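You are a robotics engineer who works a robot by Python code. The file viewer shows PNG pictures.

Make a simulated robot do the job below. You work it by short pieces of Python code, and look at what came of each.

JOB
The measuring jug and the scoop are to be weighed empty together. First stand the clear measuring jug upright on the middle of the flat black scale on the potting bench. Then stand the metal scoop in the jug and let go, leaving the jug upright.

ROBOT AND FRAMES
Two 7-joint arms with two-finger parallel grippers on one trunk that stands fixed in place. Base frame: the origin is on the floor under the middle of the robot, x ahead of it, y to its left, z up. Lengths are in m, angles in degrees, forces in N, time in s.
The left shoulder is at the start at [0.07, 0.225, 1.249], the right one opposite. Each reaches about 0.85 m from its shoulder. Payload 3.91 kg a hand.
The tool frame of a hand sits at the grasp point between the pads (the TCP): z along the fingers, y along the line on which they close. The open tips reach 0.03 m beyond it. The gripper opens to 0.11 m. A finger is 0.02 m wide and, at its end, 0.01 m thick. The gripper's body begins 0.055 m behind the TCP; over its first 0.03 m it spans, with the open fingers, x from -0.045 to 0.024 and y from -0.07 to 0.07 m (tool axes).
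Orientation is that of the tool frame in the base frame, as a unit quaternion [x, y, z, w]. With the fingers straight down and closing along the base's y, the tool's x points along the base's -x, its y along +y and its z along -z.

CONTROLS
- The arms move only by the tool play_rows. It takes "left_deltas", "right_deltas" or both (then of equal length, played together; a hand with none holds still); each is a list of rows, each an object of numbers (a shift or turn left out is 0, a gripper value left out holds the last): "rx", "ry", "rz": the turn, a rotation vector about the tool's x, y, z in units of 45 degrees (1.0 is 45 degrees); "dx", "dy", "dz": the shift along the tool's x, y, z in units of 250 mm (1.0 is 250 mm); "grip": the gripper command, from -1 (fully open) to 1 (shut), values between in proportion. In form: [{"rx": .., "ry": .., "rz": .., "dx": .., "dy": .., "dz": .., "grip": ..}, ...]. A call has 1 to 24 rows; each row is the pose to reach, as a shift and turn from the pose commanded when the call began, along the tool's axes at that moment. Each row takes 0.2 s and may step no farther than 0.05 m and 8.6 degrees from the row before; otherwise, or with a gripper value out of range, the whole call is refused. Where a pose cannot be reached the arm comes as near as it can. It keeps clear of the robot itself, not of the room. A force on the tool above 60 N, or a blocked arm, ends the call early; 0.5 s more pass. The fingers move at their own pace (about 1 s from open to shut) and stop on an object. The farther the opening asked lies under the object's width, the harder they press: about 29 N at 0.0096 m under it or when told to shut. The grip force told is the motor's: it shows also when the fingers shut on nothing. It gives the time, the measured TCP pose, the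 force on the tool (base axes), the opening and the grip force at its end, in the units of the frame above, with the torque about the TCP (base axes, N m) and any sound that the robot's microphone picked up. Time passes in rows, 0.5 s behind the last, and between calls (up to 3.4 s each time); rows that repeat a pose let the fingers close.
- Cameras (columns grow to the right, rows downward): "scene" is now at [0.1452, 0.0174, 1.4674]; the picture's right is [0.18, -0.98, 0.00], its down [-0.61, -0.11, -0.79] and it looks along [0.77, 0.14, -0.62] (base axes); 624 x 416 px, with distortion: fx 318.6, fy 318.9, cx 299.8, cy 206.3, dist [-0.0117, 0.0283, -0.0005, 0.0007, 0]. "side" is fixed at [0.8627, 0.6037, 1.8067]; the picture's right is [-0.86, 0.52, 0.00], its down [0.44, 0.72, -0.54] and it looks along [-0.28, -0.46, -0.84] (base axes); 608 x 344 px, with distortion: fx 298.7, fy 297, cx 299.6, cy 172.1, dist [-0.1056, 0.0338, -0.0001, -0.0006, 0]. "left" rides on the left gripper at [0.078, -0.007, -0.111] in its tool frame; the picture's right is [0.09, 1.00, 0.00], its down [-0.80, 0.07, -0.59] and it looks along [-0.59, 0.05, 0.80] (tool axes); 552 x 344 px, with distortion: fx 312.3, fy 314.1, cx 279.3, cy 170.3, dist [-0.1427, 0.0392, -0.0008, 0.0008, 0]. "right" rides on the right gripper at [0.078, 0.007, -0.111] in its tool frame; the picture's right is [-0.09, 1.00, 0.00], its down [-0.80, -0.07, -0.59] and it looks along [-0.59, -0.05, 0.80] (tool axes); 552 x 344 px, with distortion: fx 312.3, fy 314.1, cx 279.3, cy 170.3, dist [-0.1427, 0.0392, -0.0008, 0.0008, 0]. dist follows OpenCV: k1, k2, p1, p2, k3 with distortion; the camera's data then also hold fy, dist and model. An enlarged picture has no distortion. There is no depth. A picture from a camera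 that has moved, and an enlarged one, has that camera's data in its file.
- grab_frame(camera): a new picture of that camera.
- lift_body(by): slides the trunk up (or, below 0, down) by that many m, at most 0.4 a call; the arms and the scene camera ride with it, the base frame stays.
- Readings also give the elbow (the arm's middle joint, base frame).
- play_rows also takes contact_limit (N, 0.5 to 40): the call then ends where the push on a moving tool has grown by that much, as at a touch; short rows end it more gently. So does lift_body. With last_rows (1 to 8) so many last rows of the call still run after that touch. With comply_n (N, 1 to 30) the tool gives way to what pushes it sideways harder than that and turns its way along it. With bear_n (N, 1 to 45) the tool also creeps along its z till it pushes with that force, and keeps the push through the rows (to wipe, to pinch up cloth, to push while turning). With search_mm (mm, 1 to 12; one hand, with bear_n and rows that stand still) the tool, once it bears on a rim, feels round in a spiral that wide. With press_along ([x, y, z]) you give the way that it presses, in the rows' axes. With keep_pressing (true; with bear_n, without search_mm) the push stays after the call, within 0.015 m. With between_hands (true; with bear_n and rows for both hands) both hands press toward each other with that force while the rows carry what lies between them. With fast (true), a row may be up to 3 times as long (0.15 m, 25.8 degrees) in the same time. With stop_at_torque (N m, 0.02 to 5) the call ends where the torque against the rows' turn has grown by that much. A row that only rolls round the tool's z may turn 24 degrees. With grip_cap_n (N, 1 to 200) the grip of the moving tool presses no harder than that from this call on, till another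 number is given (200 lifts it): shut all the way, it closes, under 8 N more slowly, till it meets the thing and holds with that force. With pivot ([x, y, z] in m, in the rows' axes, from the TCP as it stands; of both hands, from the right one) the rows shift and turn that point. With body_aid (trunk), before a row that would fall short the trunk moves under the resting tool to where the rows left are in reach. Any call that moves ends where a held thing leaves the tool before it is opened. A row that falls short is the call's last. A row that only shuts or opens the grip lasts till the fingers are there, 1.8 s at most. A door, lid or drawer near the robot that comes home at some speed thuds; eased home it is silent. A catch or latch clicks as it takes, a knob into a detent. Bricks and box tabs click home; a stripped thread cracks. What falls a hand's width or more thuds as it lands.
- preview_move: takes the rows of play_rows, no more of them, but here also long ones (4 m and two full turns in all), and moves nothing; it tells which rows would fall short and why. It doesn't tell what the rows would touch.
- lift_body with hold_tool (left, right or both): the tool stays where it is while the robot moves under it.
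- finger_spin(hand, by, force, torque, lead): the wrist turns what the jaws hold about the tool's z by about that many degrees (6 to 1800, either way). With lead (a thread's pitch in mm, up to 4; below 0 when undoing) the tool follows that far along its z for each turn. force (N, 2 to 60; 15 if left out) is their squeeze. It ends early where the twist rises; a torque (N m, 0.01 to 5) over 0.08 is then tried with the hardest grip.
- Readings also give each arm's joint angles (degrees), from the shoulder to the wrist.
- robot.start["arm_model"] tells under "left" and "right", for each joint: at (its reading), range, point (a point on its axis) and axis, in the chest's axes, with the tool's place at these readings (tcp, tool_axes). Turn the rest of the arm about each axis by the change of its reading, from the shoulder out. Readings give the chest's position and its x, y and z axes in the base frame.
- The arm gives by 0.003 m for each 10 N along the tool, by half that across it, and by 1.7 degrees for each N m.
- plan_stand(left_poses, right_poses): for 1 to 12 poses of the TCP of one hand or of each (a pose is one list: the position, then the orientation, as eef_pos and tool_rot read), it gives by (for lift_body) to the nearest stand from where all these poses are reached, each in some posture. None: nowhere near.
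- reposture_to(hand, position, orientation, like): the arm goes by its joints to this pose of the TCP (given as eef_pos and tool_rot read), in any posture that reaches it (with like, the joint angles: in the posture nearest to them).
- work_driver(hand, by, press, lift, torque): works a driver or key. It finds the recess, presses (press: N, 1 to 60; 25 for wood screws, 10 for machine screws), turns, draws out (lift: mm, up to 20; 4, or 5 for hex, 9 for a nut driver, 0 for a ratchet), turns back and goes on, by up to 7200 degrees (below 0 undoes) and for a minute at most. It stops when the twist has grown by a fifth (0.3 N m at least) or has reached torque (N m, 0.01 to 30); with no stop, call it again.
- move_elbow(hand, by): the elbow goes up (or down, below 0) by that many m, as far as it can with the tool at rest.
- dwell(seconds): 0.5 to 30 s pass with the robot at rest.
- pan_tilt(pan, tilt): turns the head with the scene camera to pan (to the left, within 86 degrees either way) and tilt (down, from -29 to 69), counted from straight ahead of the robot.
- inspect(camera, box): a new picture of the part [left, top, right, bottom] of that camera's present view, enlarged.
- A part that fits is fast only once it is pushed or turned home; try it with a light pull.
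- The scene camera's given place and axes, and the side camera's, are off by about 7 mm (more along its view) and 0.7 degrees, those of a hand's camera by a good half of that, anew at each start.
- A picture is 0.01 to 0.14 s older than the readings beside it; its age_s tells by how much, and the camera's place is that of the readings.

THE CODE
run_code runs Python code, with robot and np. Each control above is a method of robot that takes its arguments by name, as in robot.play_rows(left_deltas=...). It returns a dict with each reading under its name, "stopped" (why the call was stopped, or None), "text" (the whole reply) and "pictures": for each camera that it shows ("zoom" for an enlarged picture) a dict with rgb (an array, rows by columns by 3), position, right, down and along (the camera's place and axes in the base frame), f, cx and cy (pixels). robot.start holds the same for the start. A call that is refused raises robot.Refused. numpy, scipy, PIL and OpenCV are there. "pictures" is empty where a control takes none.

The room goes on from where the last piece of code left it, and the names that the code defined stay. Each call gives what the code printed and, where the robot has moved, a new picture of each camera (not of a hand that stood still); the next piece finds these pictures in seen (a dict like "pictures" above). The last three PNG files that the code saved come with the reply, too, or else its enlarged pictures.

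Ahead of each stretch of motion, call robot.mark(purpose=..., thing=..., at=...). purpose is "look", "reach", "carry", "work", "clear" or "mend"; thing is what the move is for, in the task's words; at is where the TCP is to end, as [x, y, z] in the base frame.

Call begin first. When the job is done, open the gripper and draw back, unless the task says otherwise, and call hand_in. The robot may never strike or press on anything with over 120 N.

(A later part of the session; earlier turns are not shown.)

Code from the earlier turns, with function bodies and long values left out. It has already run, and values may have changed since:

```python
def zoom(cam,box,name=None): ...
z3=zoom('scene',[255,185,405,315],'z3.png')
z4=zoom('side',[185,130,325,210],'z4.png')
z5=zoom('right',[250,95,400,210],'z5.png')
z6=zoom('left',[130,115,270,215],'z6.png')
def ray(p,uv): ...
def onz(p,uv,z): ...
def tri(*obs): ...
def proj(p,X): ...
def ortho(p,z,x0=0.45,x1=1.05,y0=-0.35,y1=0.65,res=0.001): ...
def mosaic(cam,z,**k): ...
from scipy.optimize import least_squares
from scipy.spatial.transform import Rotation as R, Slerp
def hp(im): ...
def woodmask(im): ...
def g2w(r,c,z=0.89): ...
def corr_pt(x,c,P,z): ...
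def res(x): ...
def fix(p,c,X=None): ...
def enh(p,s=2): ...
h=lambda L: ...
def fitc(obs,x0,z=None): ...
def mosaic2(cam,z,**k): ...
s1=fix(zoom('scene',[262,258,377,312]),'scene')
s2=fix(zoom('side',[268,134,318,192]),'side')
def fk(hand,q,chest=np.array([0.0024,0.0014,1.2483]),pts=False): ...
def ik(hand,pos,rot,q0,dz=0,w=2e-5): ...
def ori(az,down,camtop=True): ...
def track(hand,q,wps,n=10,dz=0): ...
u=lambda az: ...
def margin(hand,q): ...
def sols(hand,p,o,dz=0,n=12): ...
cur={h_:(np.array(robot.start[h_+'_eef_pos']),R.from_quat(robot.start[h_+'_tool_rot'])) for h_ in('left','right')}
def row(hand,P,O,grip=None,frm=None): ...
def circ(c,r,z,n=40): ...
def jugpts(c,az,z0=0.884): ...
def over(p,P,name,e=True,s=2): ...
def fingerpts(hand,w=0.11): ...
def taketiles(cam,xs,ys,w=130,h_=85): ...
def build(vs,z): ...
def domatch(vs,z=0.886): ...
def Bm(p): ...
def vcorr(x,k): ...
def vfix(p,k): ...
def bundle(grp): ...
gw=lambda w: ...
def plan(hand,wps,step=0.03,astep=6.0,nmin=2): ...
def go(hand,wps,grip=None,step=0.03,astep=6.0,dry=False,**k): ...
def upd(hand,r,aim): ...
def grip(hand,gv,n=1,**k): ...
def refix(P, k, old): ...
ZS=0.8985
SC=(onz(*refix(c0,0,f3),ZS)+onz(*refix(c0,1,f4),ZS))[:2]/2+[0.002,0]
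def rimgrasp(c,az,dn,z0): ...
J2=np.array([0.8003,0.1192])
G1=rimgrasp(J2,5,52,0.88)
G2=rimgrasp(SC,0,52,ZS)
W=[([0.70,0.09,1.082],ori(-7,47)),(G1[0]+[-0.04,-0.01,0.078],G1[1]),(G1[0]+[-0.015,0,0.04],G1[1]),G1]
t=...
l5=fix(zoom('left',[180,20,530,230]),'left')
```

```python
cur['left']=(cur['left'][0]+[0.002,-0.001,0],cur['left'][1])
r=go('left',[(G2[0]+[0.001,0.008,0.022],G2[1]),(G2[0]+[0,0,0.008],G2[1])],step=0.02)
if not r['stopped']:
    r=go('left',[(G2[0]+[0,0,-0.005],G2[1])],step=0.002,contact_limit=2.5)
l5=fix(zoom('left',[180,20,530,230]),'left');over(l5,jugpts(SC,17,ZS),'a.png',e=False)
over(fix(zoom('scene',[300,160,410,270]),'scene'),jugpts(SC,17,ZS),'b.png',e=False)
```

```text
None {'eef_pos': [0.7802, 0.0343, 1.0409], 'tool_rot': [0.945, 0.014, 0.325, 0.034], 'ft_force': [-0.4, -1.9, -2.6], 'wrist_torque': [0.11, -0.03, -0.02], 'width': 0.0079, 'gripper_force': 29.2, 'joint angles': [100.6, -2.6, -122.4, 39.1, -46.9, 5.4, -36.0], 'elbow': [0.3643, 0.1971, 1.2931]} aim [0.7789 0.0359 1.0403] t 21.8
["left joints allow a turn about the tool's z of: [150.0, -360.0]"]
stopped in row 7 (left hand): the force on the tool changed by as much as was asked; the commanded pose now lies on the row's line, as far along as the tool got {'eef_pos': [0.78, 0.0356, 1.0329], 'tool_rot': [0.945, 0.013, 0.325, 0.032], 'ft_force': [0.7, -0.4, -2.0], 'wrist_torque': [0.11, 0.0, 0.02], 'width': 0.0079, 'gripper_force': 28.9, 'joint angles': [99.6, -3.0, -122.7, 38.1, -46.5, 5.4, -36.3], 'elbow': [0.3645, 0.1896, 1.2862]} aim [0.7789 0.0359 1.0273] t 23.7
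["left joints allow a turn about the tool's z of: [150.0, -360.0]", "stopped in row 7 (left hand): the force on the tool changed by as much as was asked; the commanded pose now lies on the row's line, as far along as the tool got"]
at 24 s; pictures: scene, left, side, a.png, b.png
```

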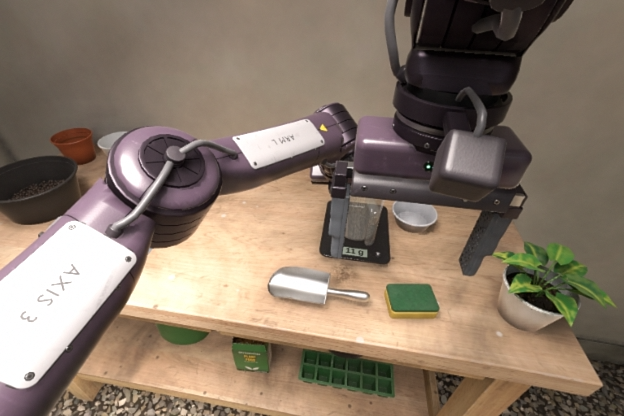

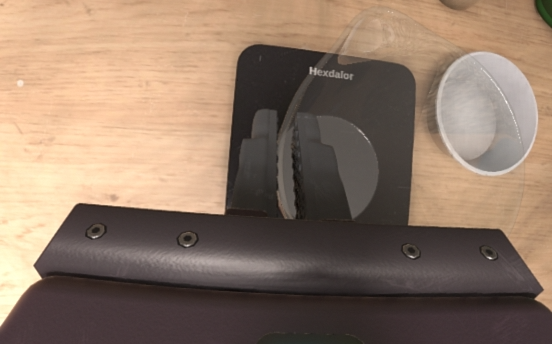

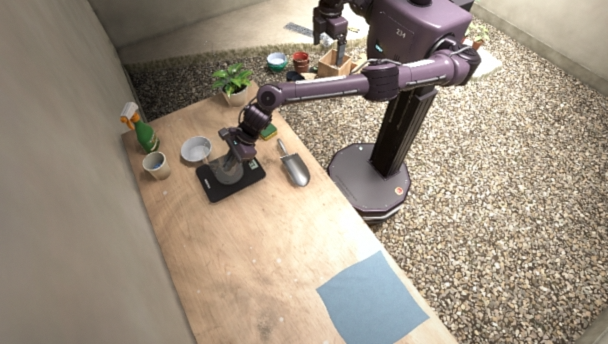

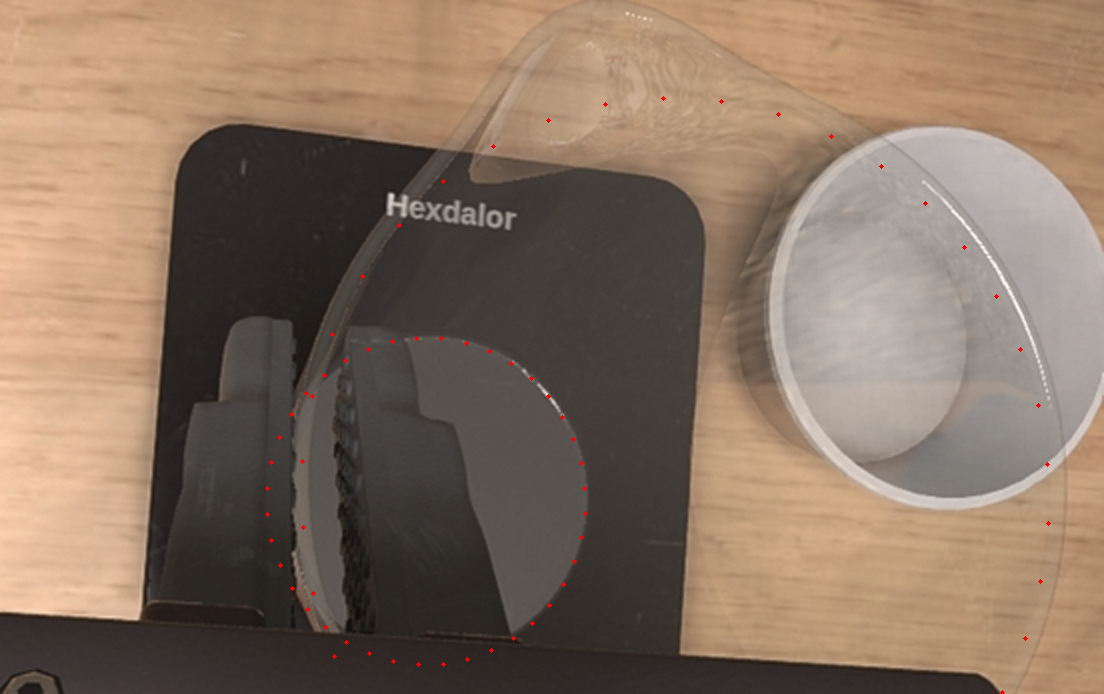

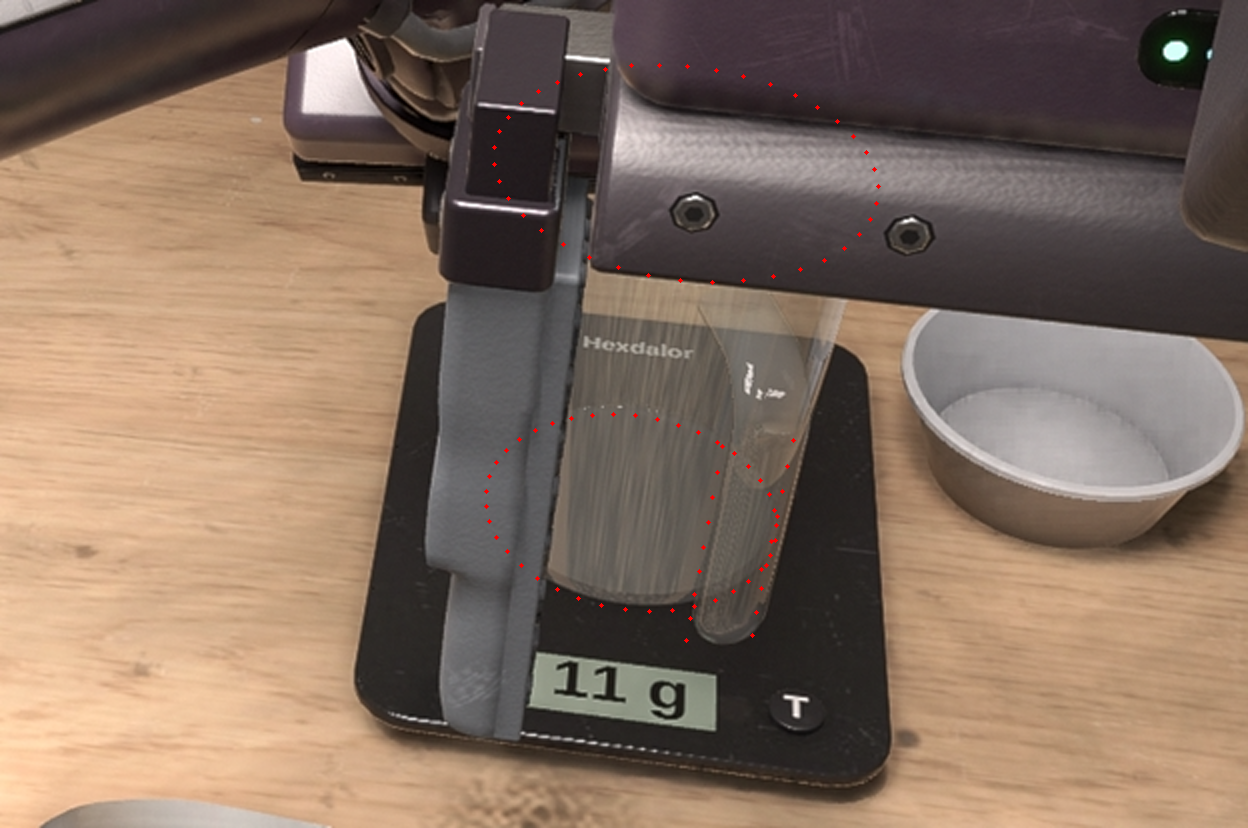

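```python
park=np.array([0.60,0.36,1.17]);Opark=ori(10,52)
p0,o0=cur['left']
W=[(p0+[-0.015,0,0.04],o0),(p0+[-0.045,0.02,0.085],o0),(park,Opark)]
robot.mark(purpose='clear',thing='clear measuring jug',at=park.tolist())
r=grip('left',gw(0.04))
if r['left_width']>0.03:
    r=go('left',W,step=0.036)
over(fix(zoom('scene',[300,160,410,270]),'scene'),jugpts(SC,17,ZS),'b.png',e=False)
s6=vfix(zoom('side',[185,125,275,205]),1);over(s6,jugpts(SC,17,ZS),'a.png',e=False)
F3,F4,F5,F6=vfix(z3,0),vfix(z4,1),vfix(z5,2),vfix(z6,3);S1,S2=vfix(s1,0),vfix(s2,1)
hh=lambda a,b:h([(a,b)])[0]
print('ball',tri((S1,hh(1117,537)),(S2,hh(442,85)),(F5,(152,117))))
print('far',tri((S1,hh(741,283)),(S2,hh(456,285)),(F5,(285,175)),(F6,(196,181))))
print('near',tri((S1,hh(682,615)),(S2,hh(654,222)),(F5,(289,55))))
print('neck',tri((S1,hh(722,478)),(F5,(280,110))), onz(S1,hh(722,478),0.902),onz(F5,(280,110),0.902),onz(S2,hh(533,252),0.902))
print('tip',tri((S1,hh(70,402)),(S2,hh(727,634)),(F6,(436,133))))
```

```text
None {'eef_pos': [0.7791, 0.0367, 1.032], 'tool_rot': [0.945, 0.013, 0.325, 0.032], 'ft_force': [-0.1, 0.1, -0.1], 'mean force': [0.02, -0.09, -0.41], 'wrist_torque': [-0.03, 0.0, 0.02], 'width': 0.0399, 'gripper_force': 0.1, 'joint angles': [99.6, -2.8, -122.7, 38.3, -46.5, 5.3, -36.3], 'elbow': [0.3664, 0.1905, 1.2901]} aim [0.78   0.0356 1.0329] t 25.2
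["left joints allow a turn about the tool's z of: [150.0, -360.0]"]
None {'eef_pos': [0.6001, 0.3622, 1.1698], 'tool_rot': [0.942, 0.081, 0.325, -0.026], 'ft_force': [-1.0, 0.6, 0.3], 'wrist_torque': [0.01, 0.0, -0.03], 'width': 0.0399, 'gripper_force': 0.0, 'joint angles': [134.4, 61.2, -122.2, 99.9, -66.9, -6.2, -44.6], 'elbow': [0.1938, 0.4808, 1.3539]} aim [0.6  0.36 1.17] t 29.1
["left joints allow a turn about the tool's z of: [130.0, -220.0]"]
ball (array([ 0.5626, -0.0439,  0.9083]), [0.0005, 0.001, 0.0011])
far (array([0.6015, 0.0324, 0.9194]), [0.0006, 0.0009, 0.0006, 0.0002])
near (array([0.532 , 0.0357, 0.9058]), [0.0005, 0.0001, 0.0006])
neck (array([0.569 , 0.0315, 0.9   ]), [0.0005, 0.0005]) [0.56705822 0.03104857 0.902     ] [0.56819038 0.03162028 0.902     ] [0.56910987 0.02354059 0.902     ]
tip (array([0.5818, 0.164 , 0.8801]), [0.0035, 0.0024, 0.0014])
at 29 s; pictures: scene, left, side, b.png, a.png
```

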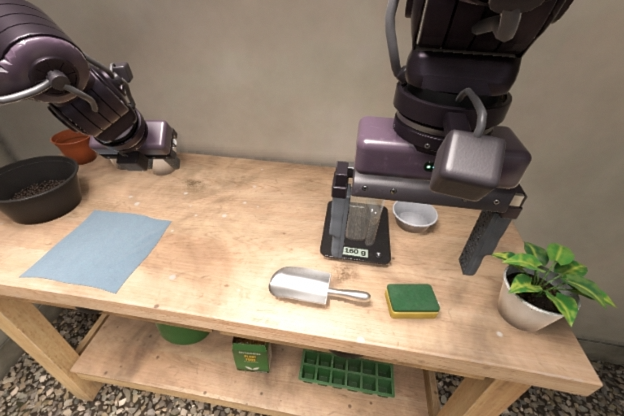

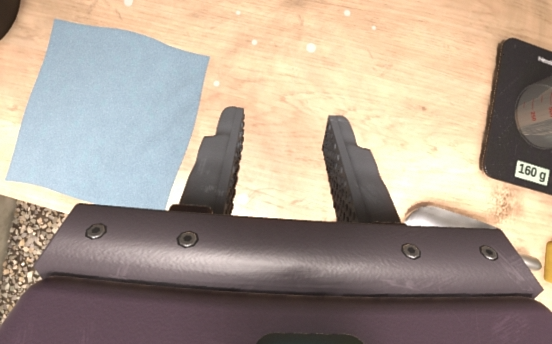

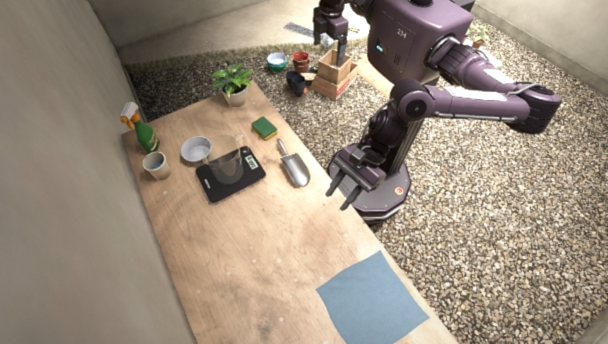

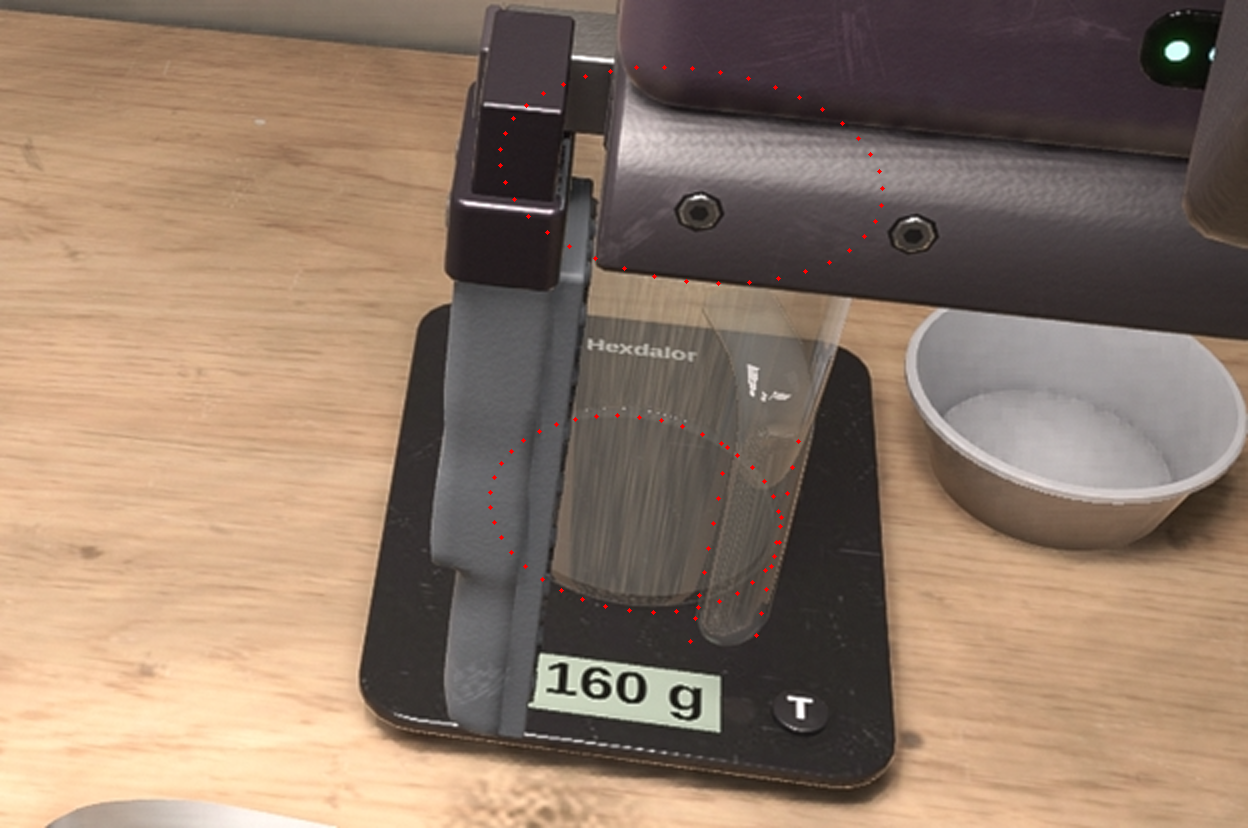

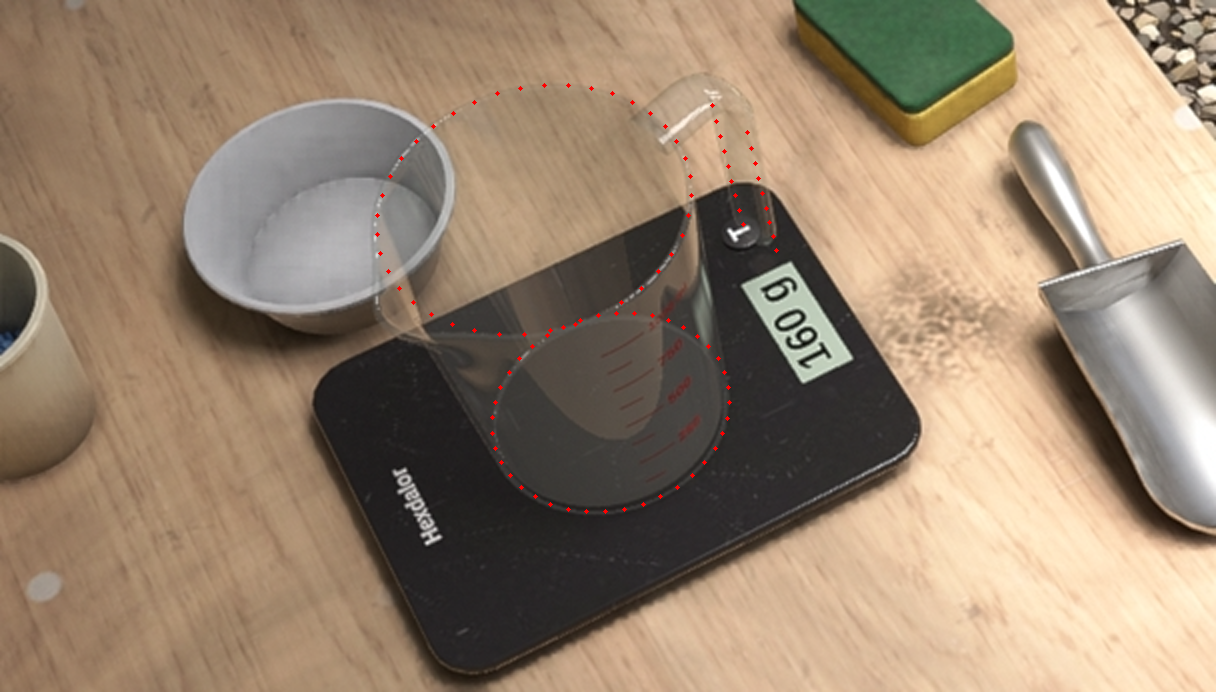

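```python
ball=np.array([0.5626,-0.0439,0.9083]);neck=np.array([0.5685,0.0315,0.901])
hp_=ball+(neck-ball)*((-0.006+0.0439)/0.0754)
Os=ori(86,57,False);tz=Os.apply([0,0,1]);sg=hp_-0.0125*tz;print(sg)
W=[(sg+[-0.01,-0.05,0.11],Os),(sg-0.025*tz,Os)]
t=robot.preview_move(right_deltas=[row('right',*w) for w in W+[(sg,Os),(sg+[0,0,0.15],Os),([0.76,-0.035,1.26],ori(40,33)),([0.74,-0.05,1.07],ori(40,24))]])['text'];print(t)
if t.startswith('every'):
    robot.mark(purpose='reach',thing='metal scoop',at=sg.round(3).tolist())
    r=go('right',W,grip=gw(0.055),step=0.036,astep=7)
    SP=np.array([ball,neck,hp_,[0.6015,0.0324,0.9194],[0.532,0.0357,0.9058],[0.580,0.164,0.884]])
    r1=fix(zoom('right',[150,40,430,215]),'right');over(r1,SP,'a.png',e=False)
    over(fix(zoom('scene',[260,210,440,330]),'scene'),SP,'b.png',e=False)
```

```text
[ 0.56509075 -0.0127914   0.91511402]
right hand would fall short: row 5, 6 (row 5: joint 5, 7 at its end (1 is at the shoulder); short by 0.084 m and 67.0 degrees; another posture of the arm reaches the last pose; with body_aid the robot looks for a place from which the rows are in reach)
at 29 s; pictures: scene, side
```

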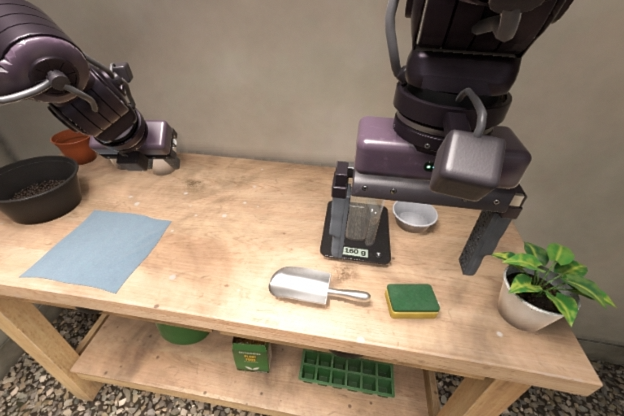

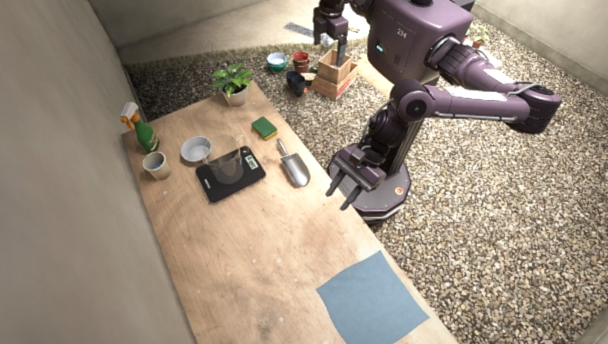

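```python
def unwrap(rows):
    prev=np.zeros(3)
    for w in rows:
        v=np.array([w['rx'],w['ry'],w['rz']]);n=np.linalg.norm(v)
        if n>1e-6:
            alt=v*(n-8)/n
            if np.linalg.norm(alt-prev)<np.linalg.norm(v-prev):v=alt
        w['rx'],w['ry'],w['rz']=map(float,v);prev=v
    return rows
for az in(20,40):
    mid=Slerp([0,1],R.concatenate([Os,ori(az,33)]))(0.5)
    print(az,robot.preview_move(right_deltas=unwrap([row('right',*w) for w in W+[(sg,Os),(sg+[0,0,0.12],Os),([0.62,-0.03,1.18],mid),([0.76,-0.035,1.26],ori(az,33)),([0.74,-0.05,1.07],ori(az,24))]]))['text'])
```

```text
20 every row is in reach
40 every row is in reach
at 29 s; pictures: scene, side
```

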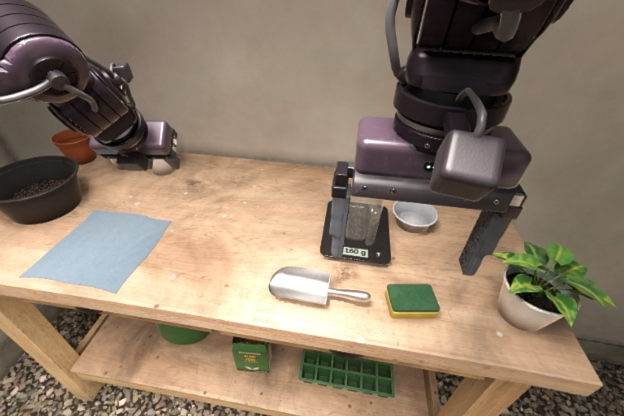

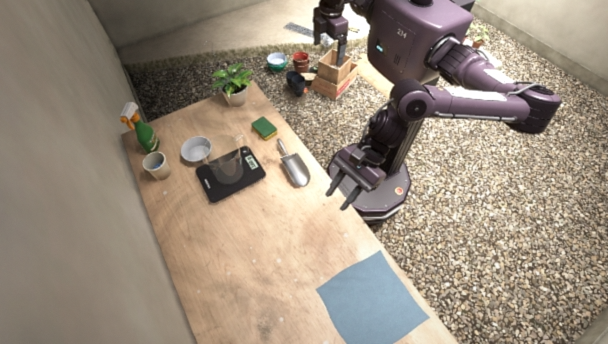

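```python
robot.mark(purpose='reach',thing='metal scoop',at=sg.round(3).tolist())
r=go('right',W,grip=gw(0.055),step=0.036,astep=7)
SP=np.array([ball,neck,hp_,[0.6015,0.0324,0.9194],[0.532,0.0357,0.9058],[0.580,0.164,0.884]])
r1=fix(zoom('right',[150,40,430,215]),'right');over(r1,SP,'a.png',e=False)
c1=fix(zoom('scene',[260,150,450,330]),'scene');over(c1,np.vstack([SP,jugpts(SC,18,ZS)]),'b.png',e=False)
```

```text
None {'eef_pos': [0.5615, -0.0263, 0.9354], 'tool_rot': [-0.653, 0.702, 0.194, 0.207], 'ft_force': [-0.1, -0.1, -0.2], 'wrist_torque': [0.0, -0.01, -0.03], 'width': 0.0552, 'gripper_force': 0.0, 'joint angles': [102.2, 25.7, -127.0, 84.5, -26.6, 26.0, 74.5], 'elbow': [0.3432, -0.3422, 1.2975]} aim [ 0.5641 -0.0264  0.9361] t 33.8
["right joints allow a turn about the tool's z of: [120.0, -260.0]"]
at 34 s; pictures: scene, right, side, a.png, b.png
```

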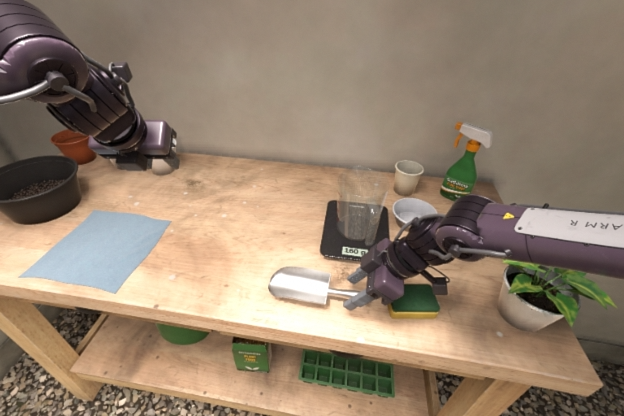

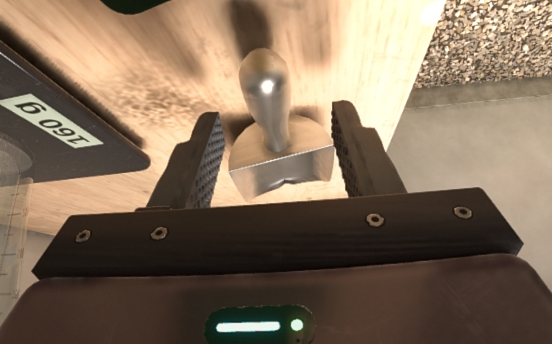

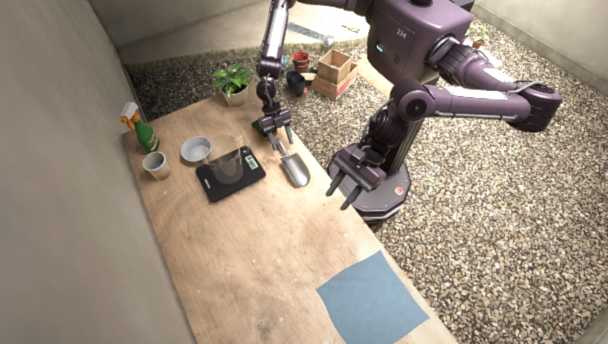

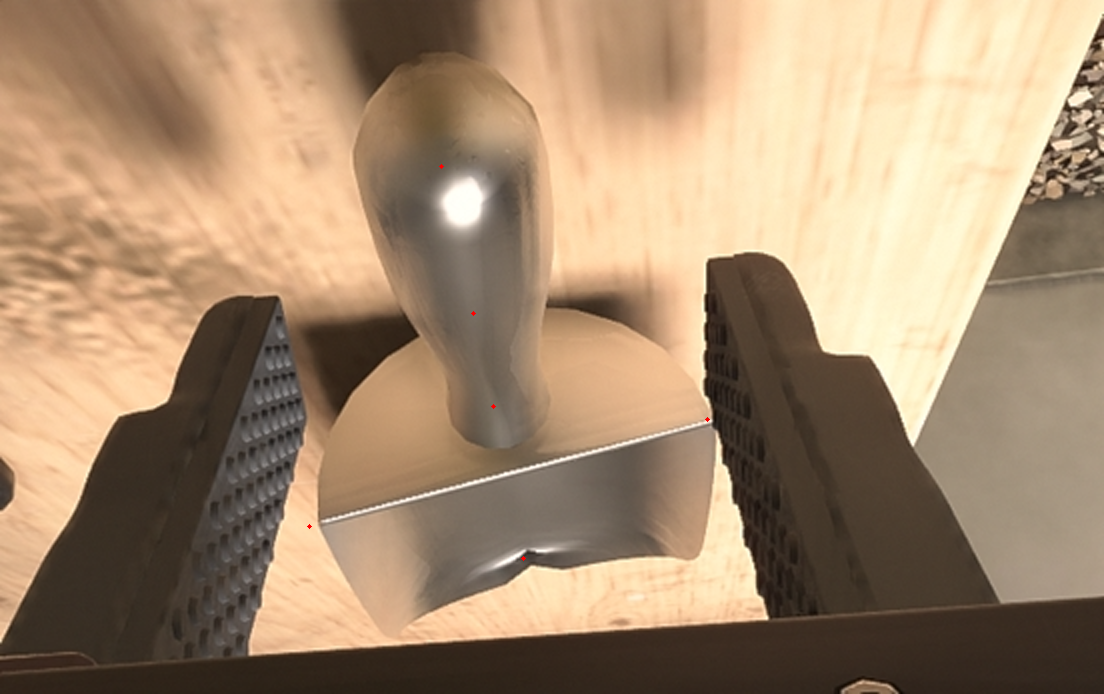

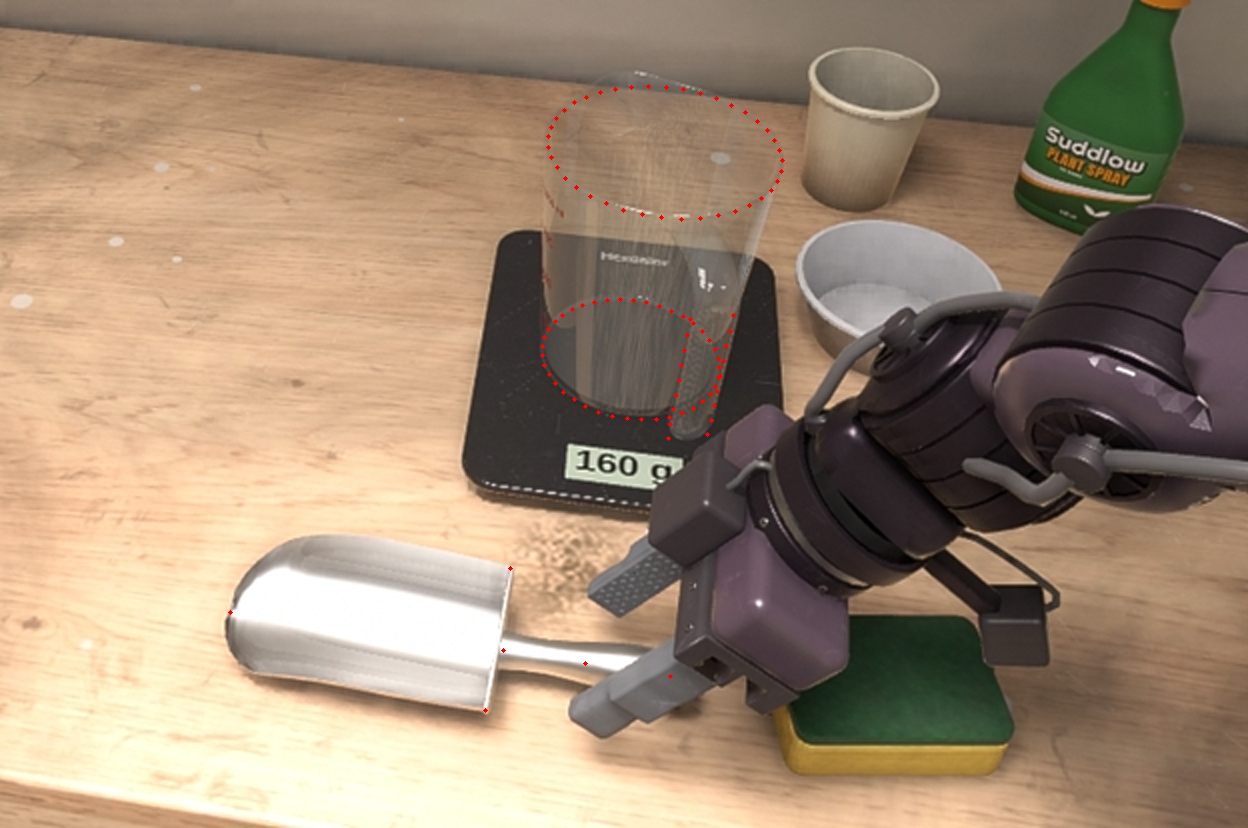

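```python
cur['right']=(np.array([0.562,-0.0263,0.9356]),Os)
sg2=sg+[-0.001,0,-0.0008]
r=go('right',[(sg2,Os)],step=0.01,contact_limit=6)
if not r['stopped']:
    r=grip('right',1.0)
r1=fix(zoom('right',[150,40,430,215]),'right');over(r1,SP,'a.png',e=False)
c1=fix(zoom('scene',[260,230,440,330]),'scene');over(c1,SP,'b.png',e=False)
```

```text
None {'eef_pos': [0.5648, -0.0141, 0.9146], 'tool_rot': [-0.653, 0.702, 0.194, 0.207], 'ft_force': [-0.2, -0.1, -0.7], 'wrist_torque': [0.05, 0.0, 0.02], 'width': 0.0552, 'gripper_force': 0.1, 'joint angles': [98.8, 22.9, -126.5, 81.3, -25.6, 24.9, 74.2], 'elbow': [0.3528, -0.3276, 1.2826]} aim [ 0.5641 -0.0128  0.9143] t 35.6
["right joints allow a turn about the tool's z of: [130.0, -260.0]"]
None {'eef_pos': [0.565, -0.0138, 0.9143], 'tool_rot': [-0.653, 0.702, 0.194, 0.206], 'ft_force': [0.4, -0.6, 0.1], 'mean force': [0.01, 0.4, -0.05], 'wrist_torque': [-0.01, -0.01, 0.0], 'width': 0.0206, 'gripper_force': 29.1, 'joint angles': [98.7, 22.7, -126.5, 81.1, -25.8, 25.0, 74.3], 'elbow': [0.349, -0.3254, 1.2794]} aim [ 0.5641 -0.0128  0.9143] t 36.6
["right joints allow a turn about the tool's z of: [130.0, -260.0]"]
at 37 s; pictures: scene, right, side, a.png, b.png
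```

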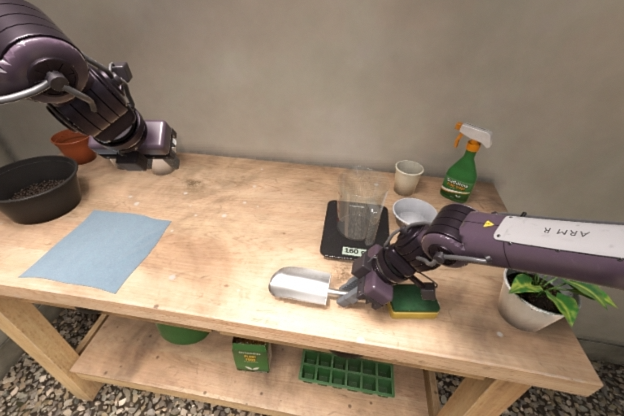

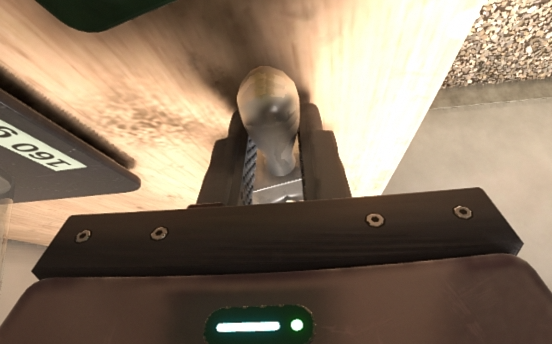

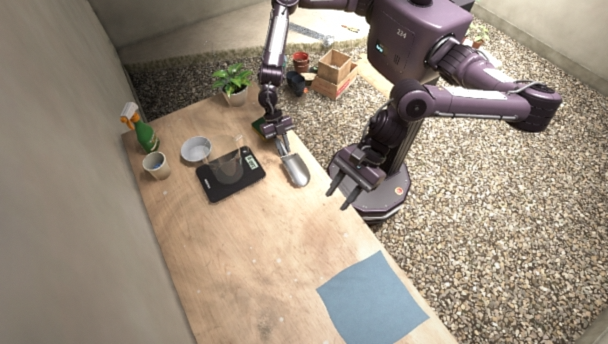

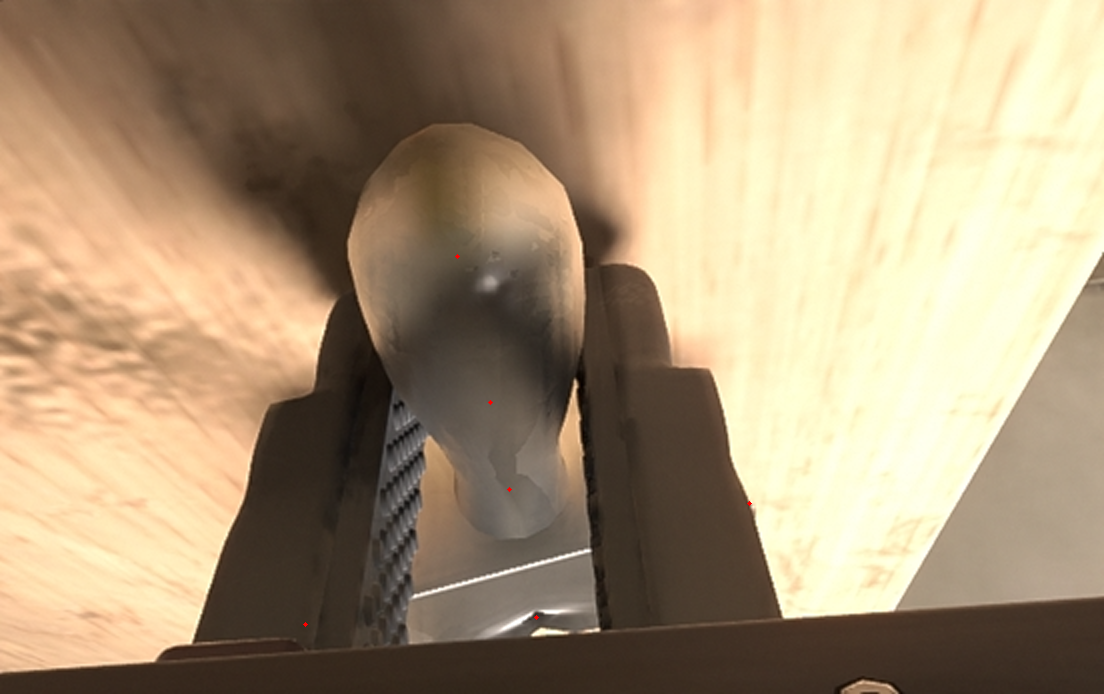

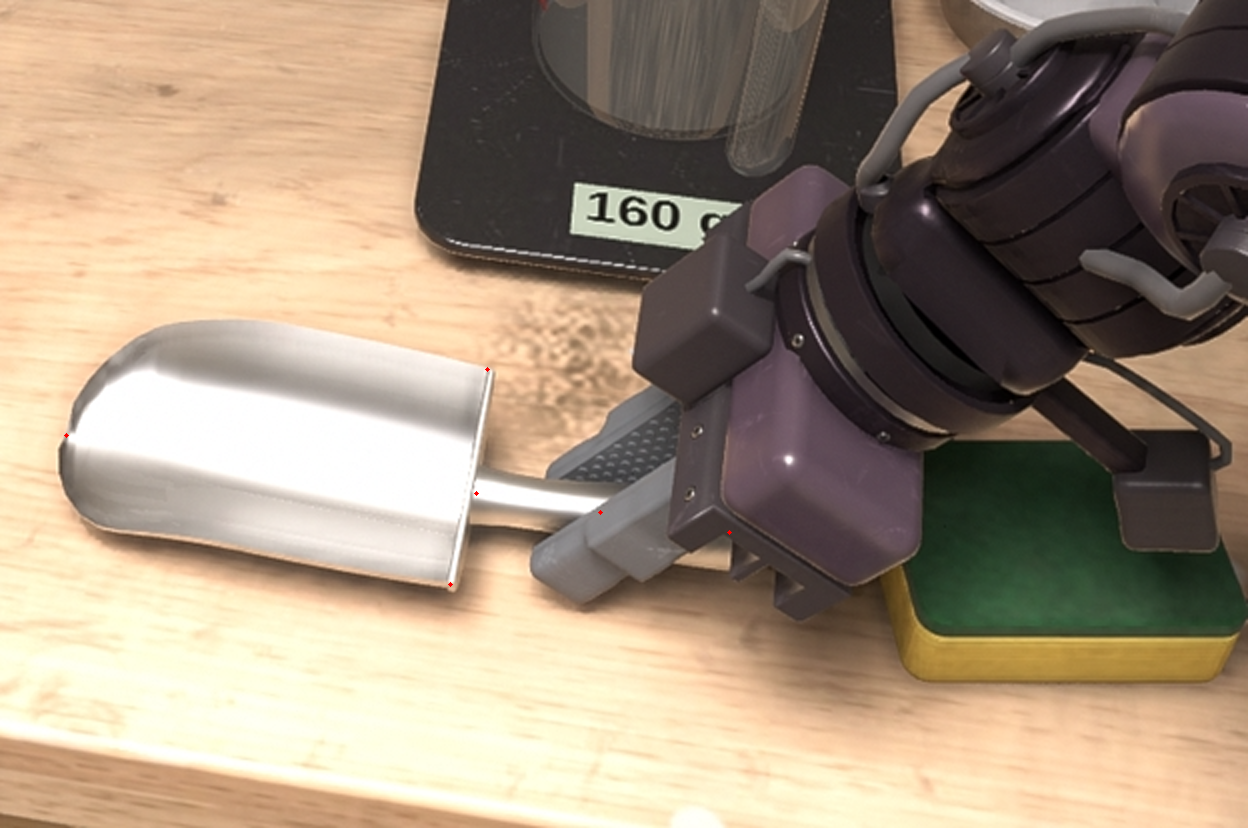

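```python
pg=np.array([0.5649,-0.0139,0.9144]);cur['right']=(pg,Os)
SP=np.array([ball,neck,hp_,[0.6015,0.0324,0.9194],[0.532,0.0357,0.9058],[0.580,0.165,0.884]])+[-0.0007,0,-0.0007]
ST=Os.inv().apply(SP-pg)
def spts():p,o=cur['right'];return p+o.apply(ST)
robot.mark(purpose='carry',thing='metal scoop',at=[0.745,-0.045,1.075])
r=go('right',[(pg+[0,0,0.045],Os)],step=0.018)
r1=fix(zoom('right',[150,40,430,215]),'right');over(r1,spts(),'a.png',e=False)
c1=fix(zoom('scene',[260,220,440,320]),'scene');over(c1,spts(),'b.png',e=False)
```

```text
None {'eef_pos': [0.5654, -0.013, 0.9619], 'tool_rot': [-0.653, 0.702, 0.195, 0.206], 'ft_force': [0.1, -0.3, -0.1], 'wrist_torque': [-0.04, -0.03, -0.02], 'width': 0.0201, 'gripper_force': 29.4, 'joint angles': [103.6, 24.8, -124.2, 84.4, -29.9, 26.7, 75.7], 'elbow': [0.3467, -0.3329, 1.3029]} aim [ 0.5649 -0.0139  0.9594] t 38.0
["right joints allow a turn about the tool's z of: [120.0, -260.0]"]
at 38 s; pictures: scene, right, side, a.png, b.png
```

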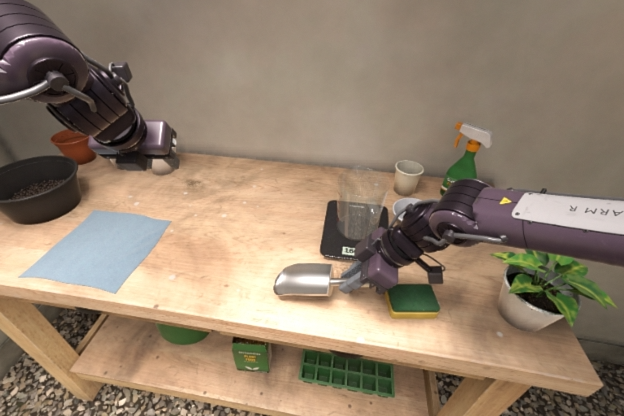

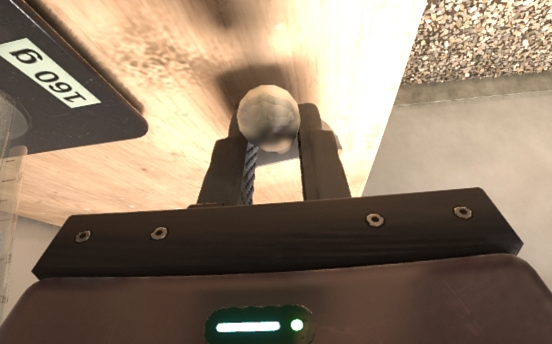

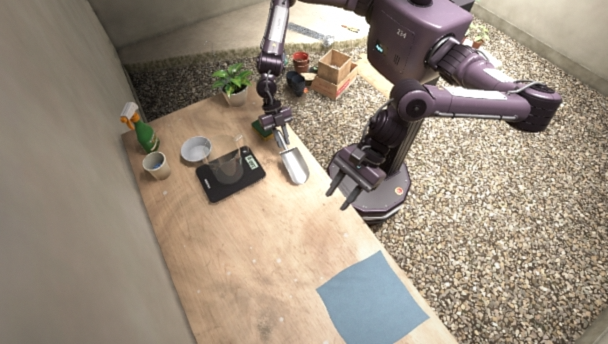

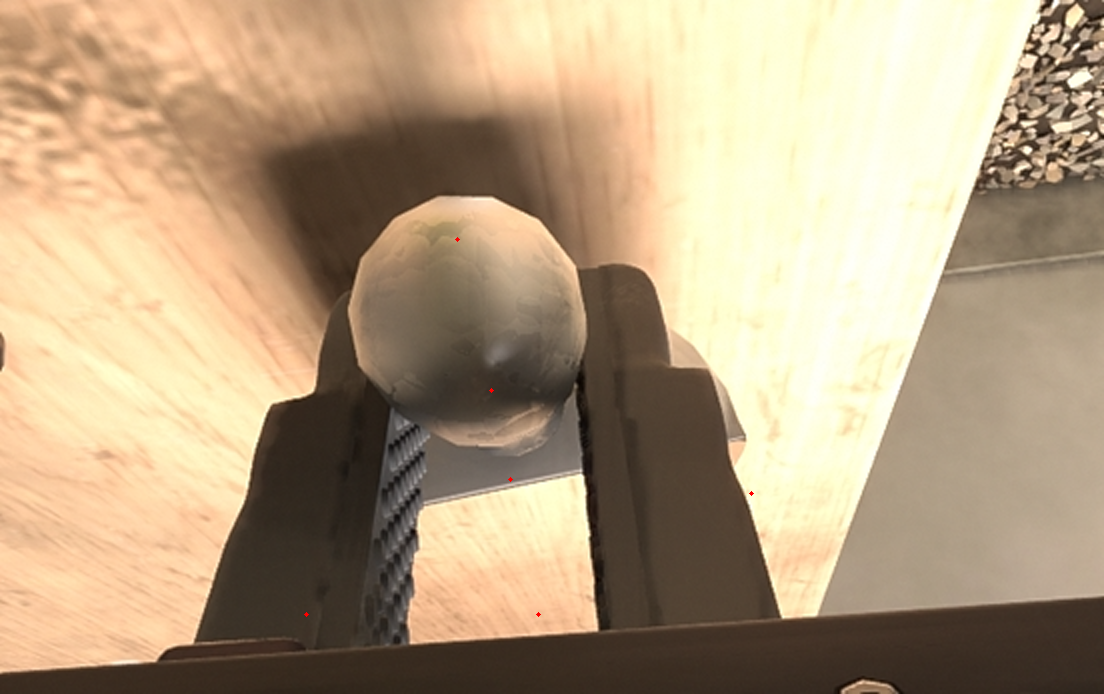

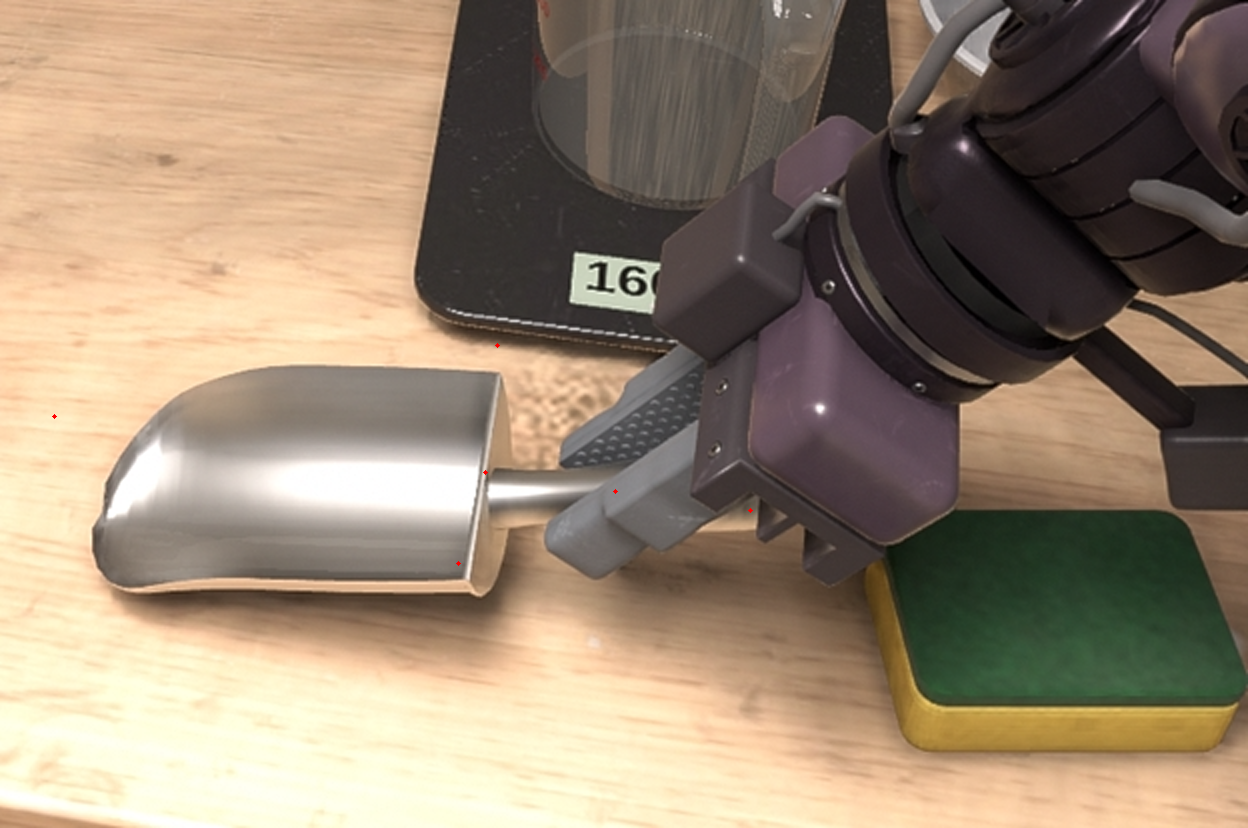

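```python
cur['right']=(np.array([0.5652,-0.0133,0.961]),Os)
def moved(x):
    pv=np.array([0.01,0,0.006]);return R.from_rotvec(x[:3]).apply(ST-pv)+pv+x[3:]
def fitscoop(obs,p,o,x0):
    def rs(x):
        P=p+o.apply(moved(x));out=[]
        for pic,i,uv in obs:
            c,d=ray(pic,uv);out.append(np.cross(P[i]-c,d))
        return np.r_[np.concatenate(out),0.3*x[3:]]
    s=least_squares(rs,x0);return s.x,np.abs(s.fun).max()
xs,e=fitscoop([(c1,3,hh(499,374)),(c1,4,hh(467,581)),(c1,5,hh(100,522)),(r1,0,hh(467,317)),(r1,4,hh(745,438))],*cur['right'],np.zeros(6))
print(np.degrees(xs[:3]),xs[3:],e);ST1=moved(xs);P=cur['right'][0]+Os.apply(ST1);print(P.round(4))
over(vfix(zoom('side',[245,100,335,195]),1),P,'a.png',e=False)
T0=P[5]
def sp(T,phi,psi,st=None):
    st=ST1 if st is None else st
    O=R.from_euler('z',psi,degrees=True)*ori(86,57+phi,False);return np.array(T)-O.apply(st[5]),O
W=[sp(T0,15,0),sp(T0,30,5),sp(T0+[0,-0.003,0.001],43,20),sp(T0+[0.015,-0.03,0.035],60,60),sp([0.66,0.07,1.02],72,100),sp([0.735,0.01,1.075],74,118),sp([0.772,-0.025,1.07],74,120)]
for w in W:print(w[0].round(3),w[1].apply([0,0,1]).round(2))
print(track('right',np.array(r['right_joint angles']),W,n=3))
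print(robot.preview_move(right_deltas=unwrap([row('right',*w) for w in W]))['text'],len(plan('right',W,0.025,6)))
```

```text
[-4.0117422  14.96516697  3.45327184] [ 0.00196788  0.0005427  -0.00221305] 0.0007778597428214074
[[ 0.5619 -0.0443  0.9614]
 [ 0.5669  0.0267  0.9348]
 [ 0.5644 -0.0086  0.948 ]
 [ 0.6017  0.0313  0.9487]
 [ 0.5311  0.0329  0.9422]
 [ 0.5762  0.1513  0.8836]]
[0.567 0.012 1.001] [ 0.02  0.31 -0.95]
[0.579 0.047 1.033] [-0.    0.05 -1.  ]
[0.595 0.083 1.054] [ 0.05 -0.17 -0.98]
[0.604 0.113 1.1  ] [ 0.38 -0.25 -0.89]
[0.637 0.068 1.201] [ 0.63  0.07 -0.78]
[ 7.080e-01 -1.000e-03  1.255e+00] [ 0.6   0.27 -0.75]
[ 0.746 -0.037  1.25 ] [ 0.59  0.29 -0.75]
[([111.0, 10.0, -126.0, 77.0, -43.0, 32.0, 81.0], np.float64(0.0), np.float64(0.0)), ([116.0, -12.0, -135.0, 58.0, -53.0, 48.0, 76.0], np.float64(0.0), np.float64(0.0)), ([113.0, -23.0, -133.0, 43.0, -70.0, 44.0, 50.0], np.float64(0.0249), np.float64(0.0249)), ([110.0, -23.0, -109.0, 41.0, -84.0, 5.0, 6.0], np.float64(0.0235), np.float64(0.0277)), ([120.0, -1.0, -104.0, 66.0, -71.0, -1.0, -27.0], np.float64(0.0), np.float64(0.0003)), ([121.0, 8.0, -107.0, 56.0, -59.0, 14.0, -57.0], np.float64(0.0), np.float64(0.0)), ([119.0, 7.0, -111.0, 45.0, -56.0, 21.0, -65.0], np.float64(0.0), np.float64(0.0))]
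right hand would fall short: row 3, 4, 5, 6, 7 (row 3: the arm would meet the robot's body; short by 0.029 m and 13.0 degrees; another posture of the arm reaches the last pose; with body_aid the robot looks for a place from which the rows are in reach) 31
at 38 s; pictures: scene, side, a.png
```

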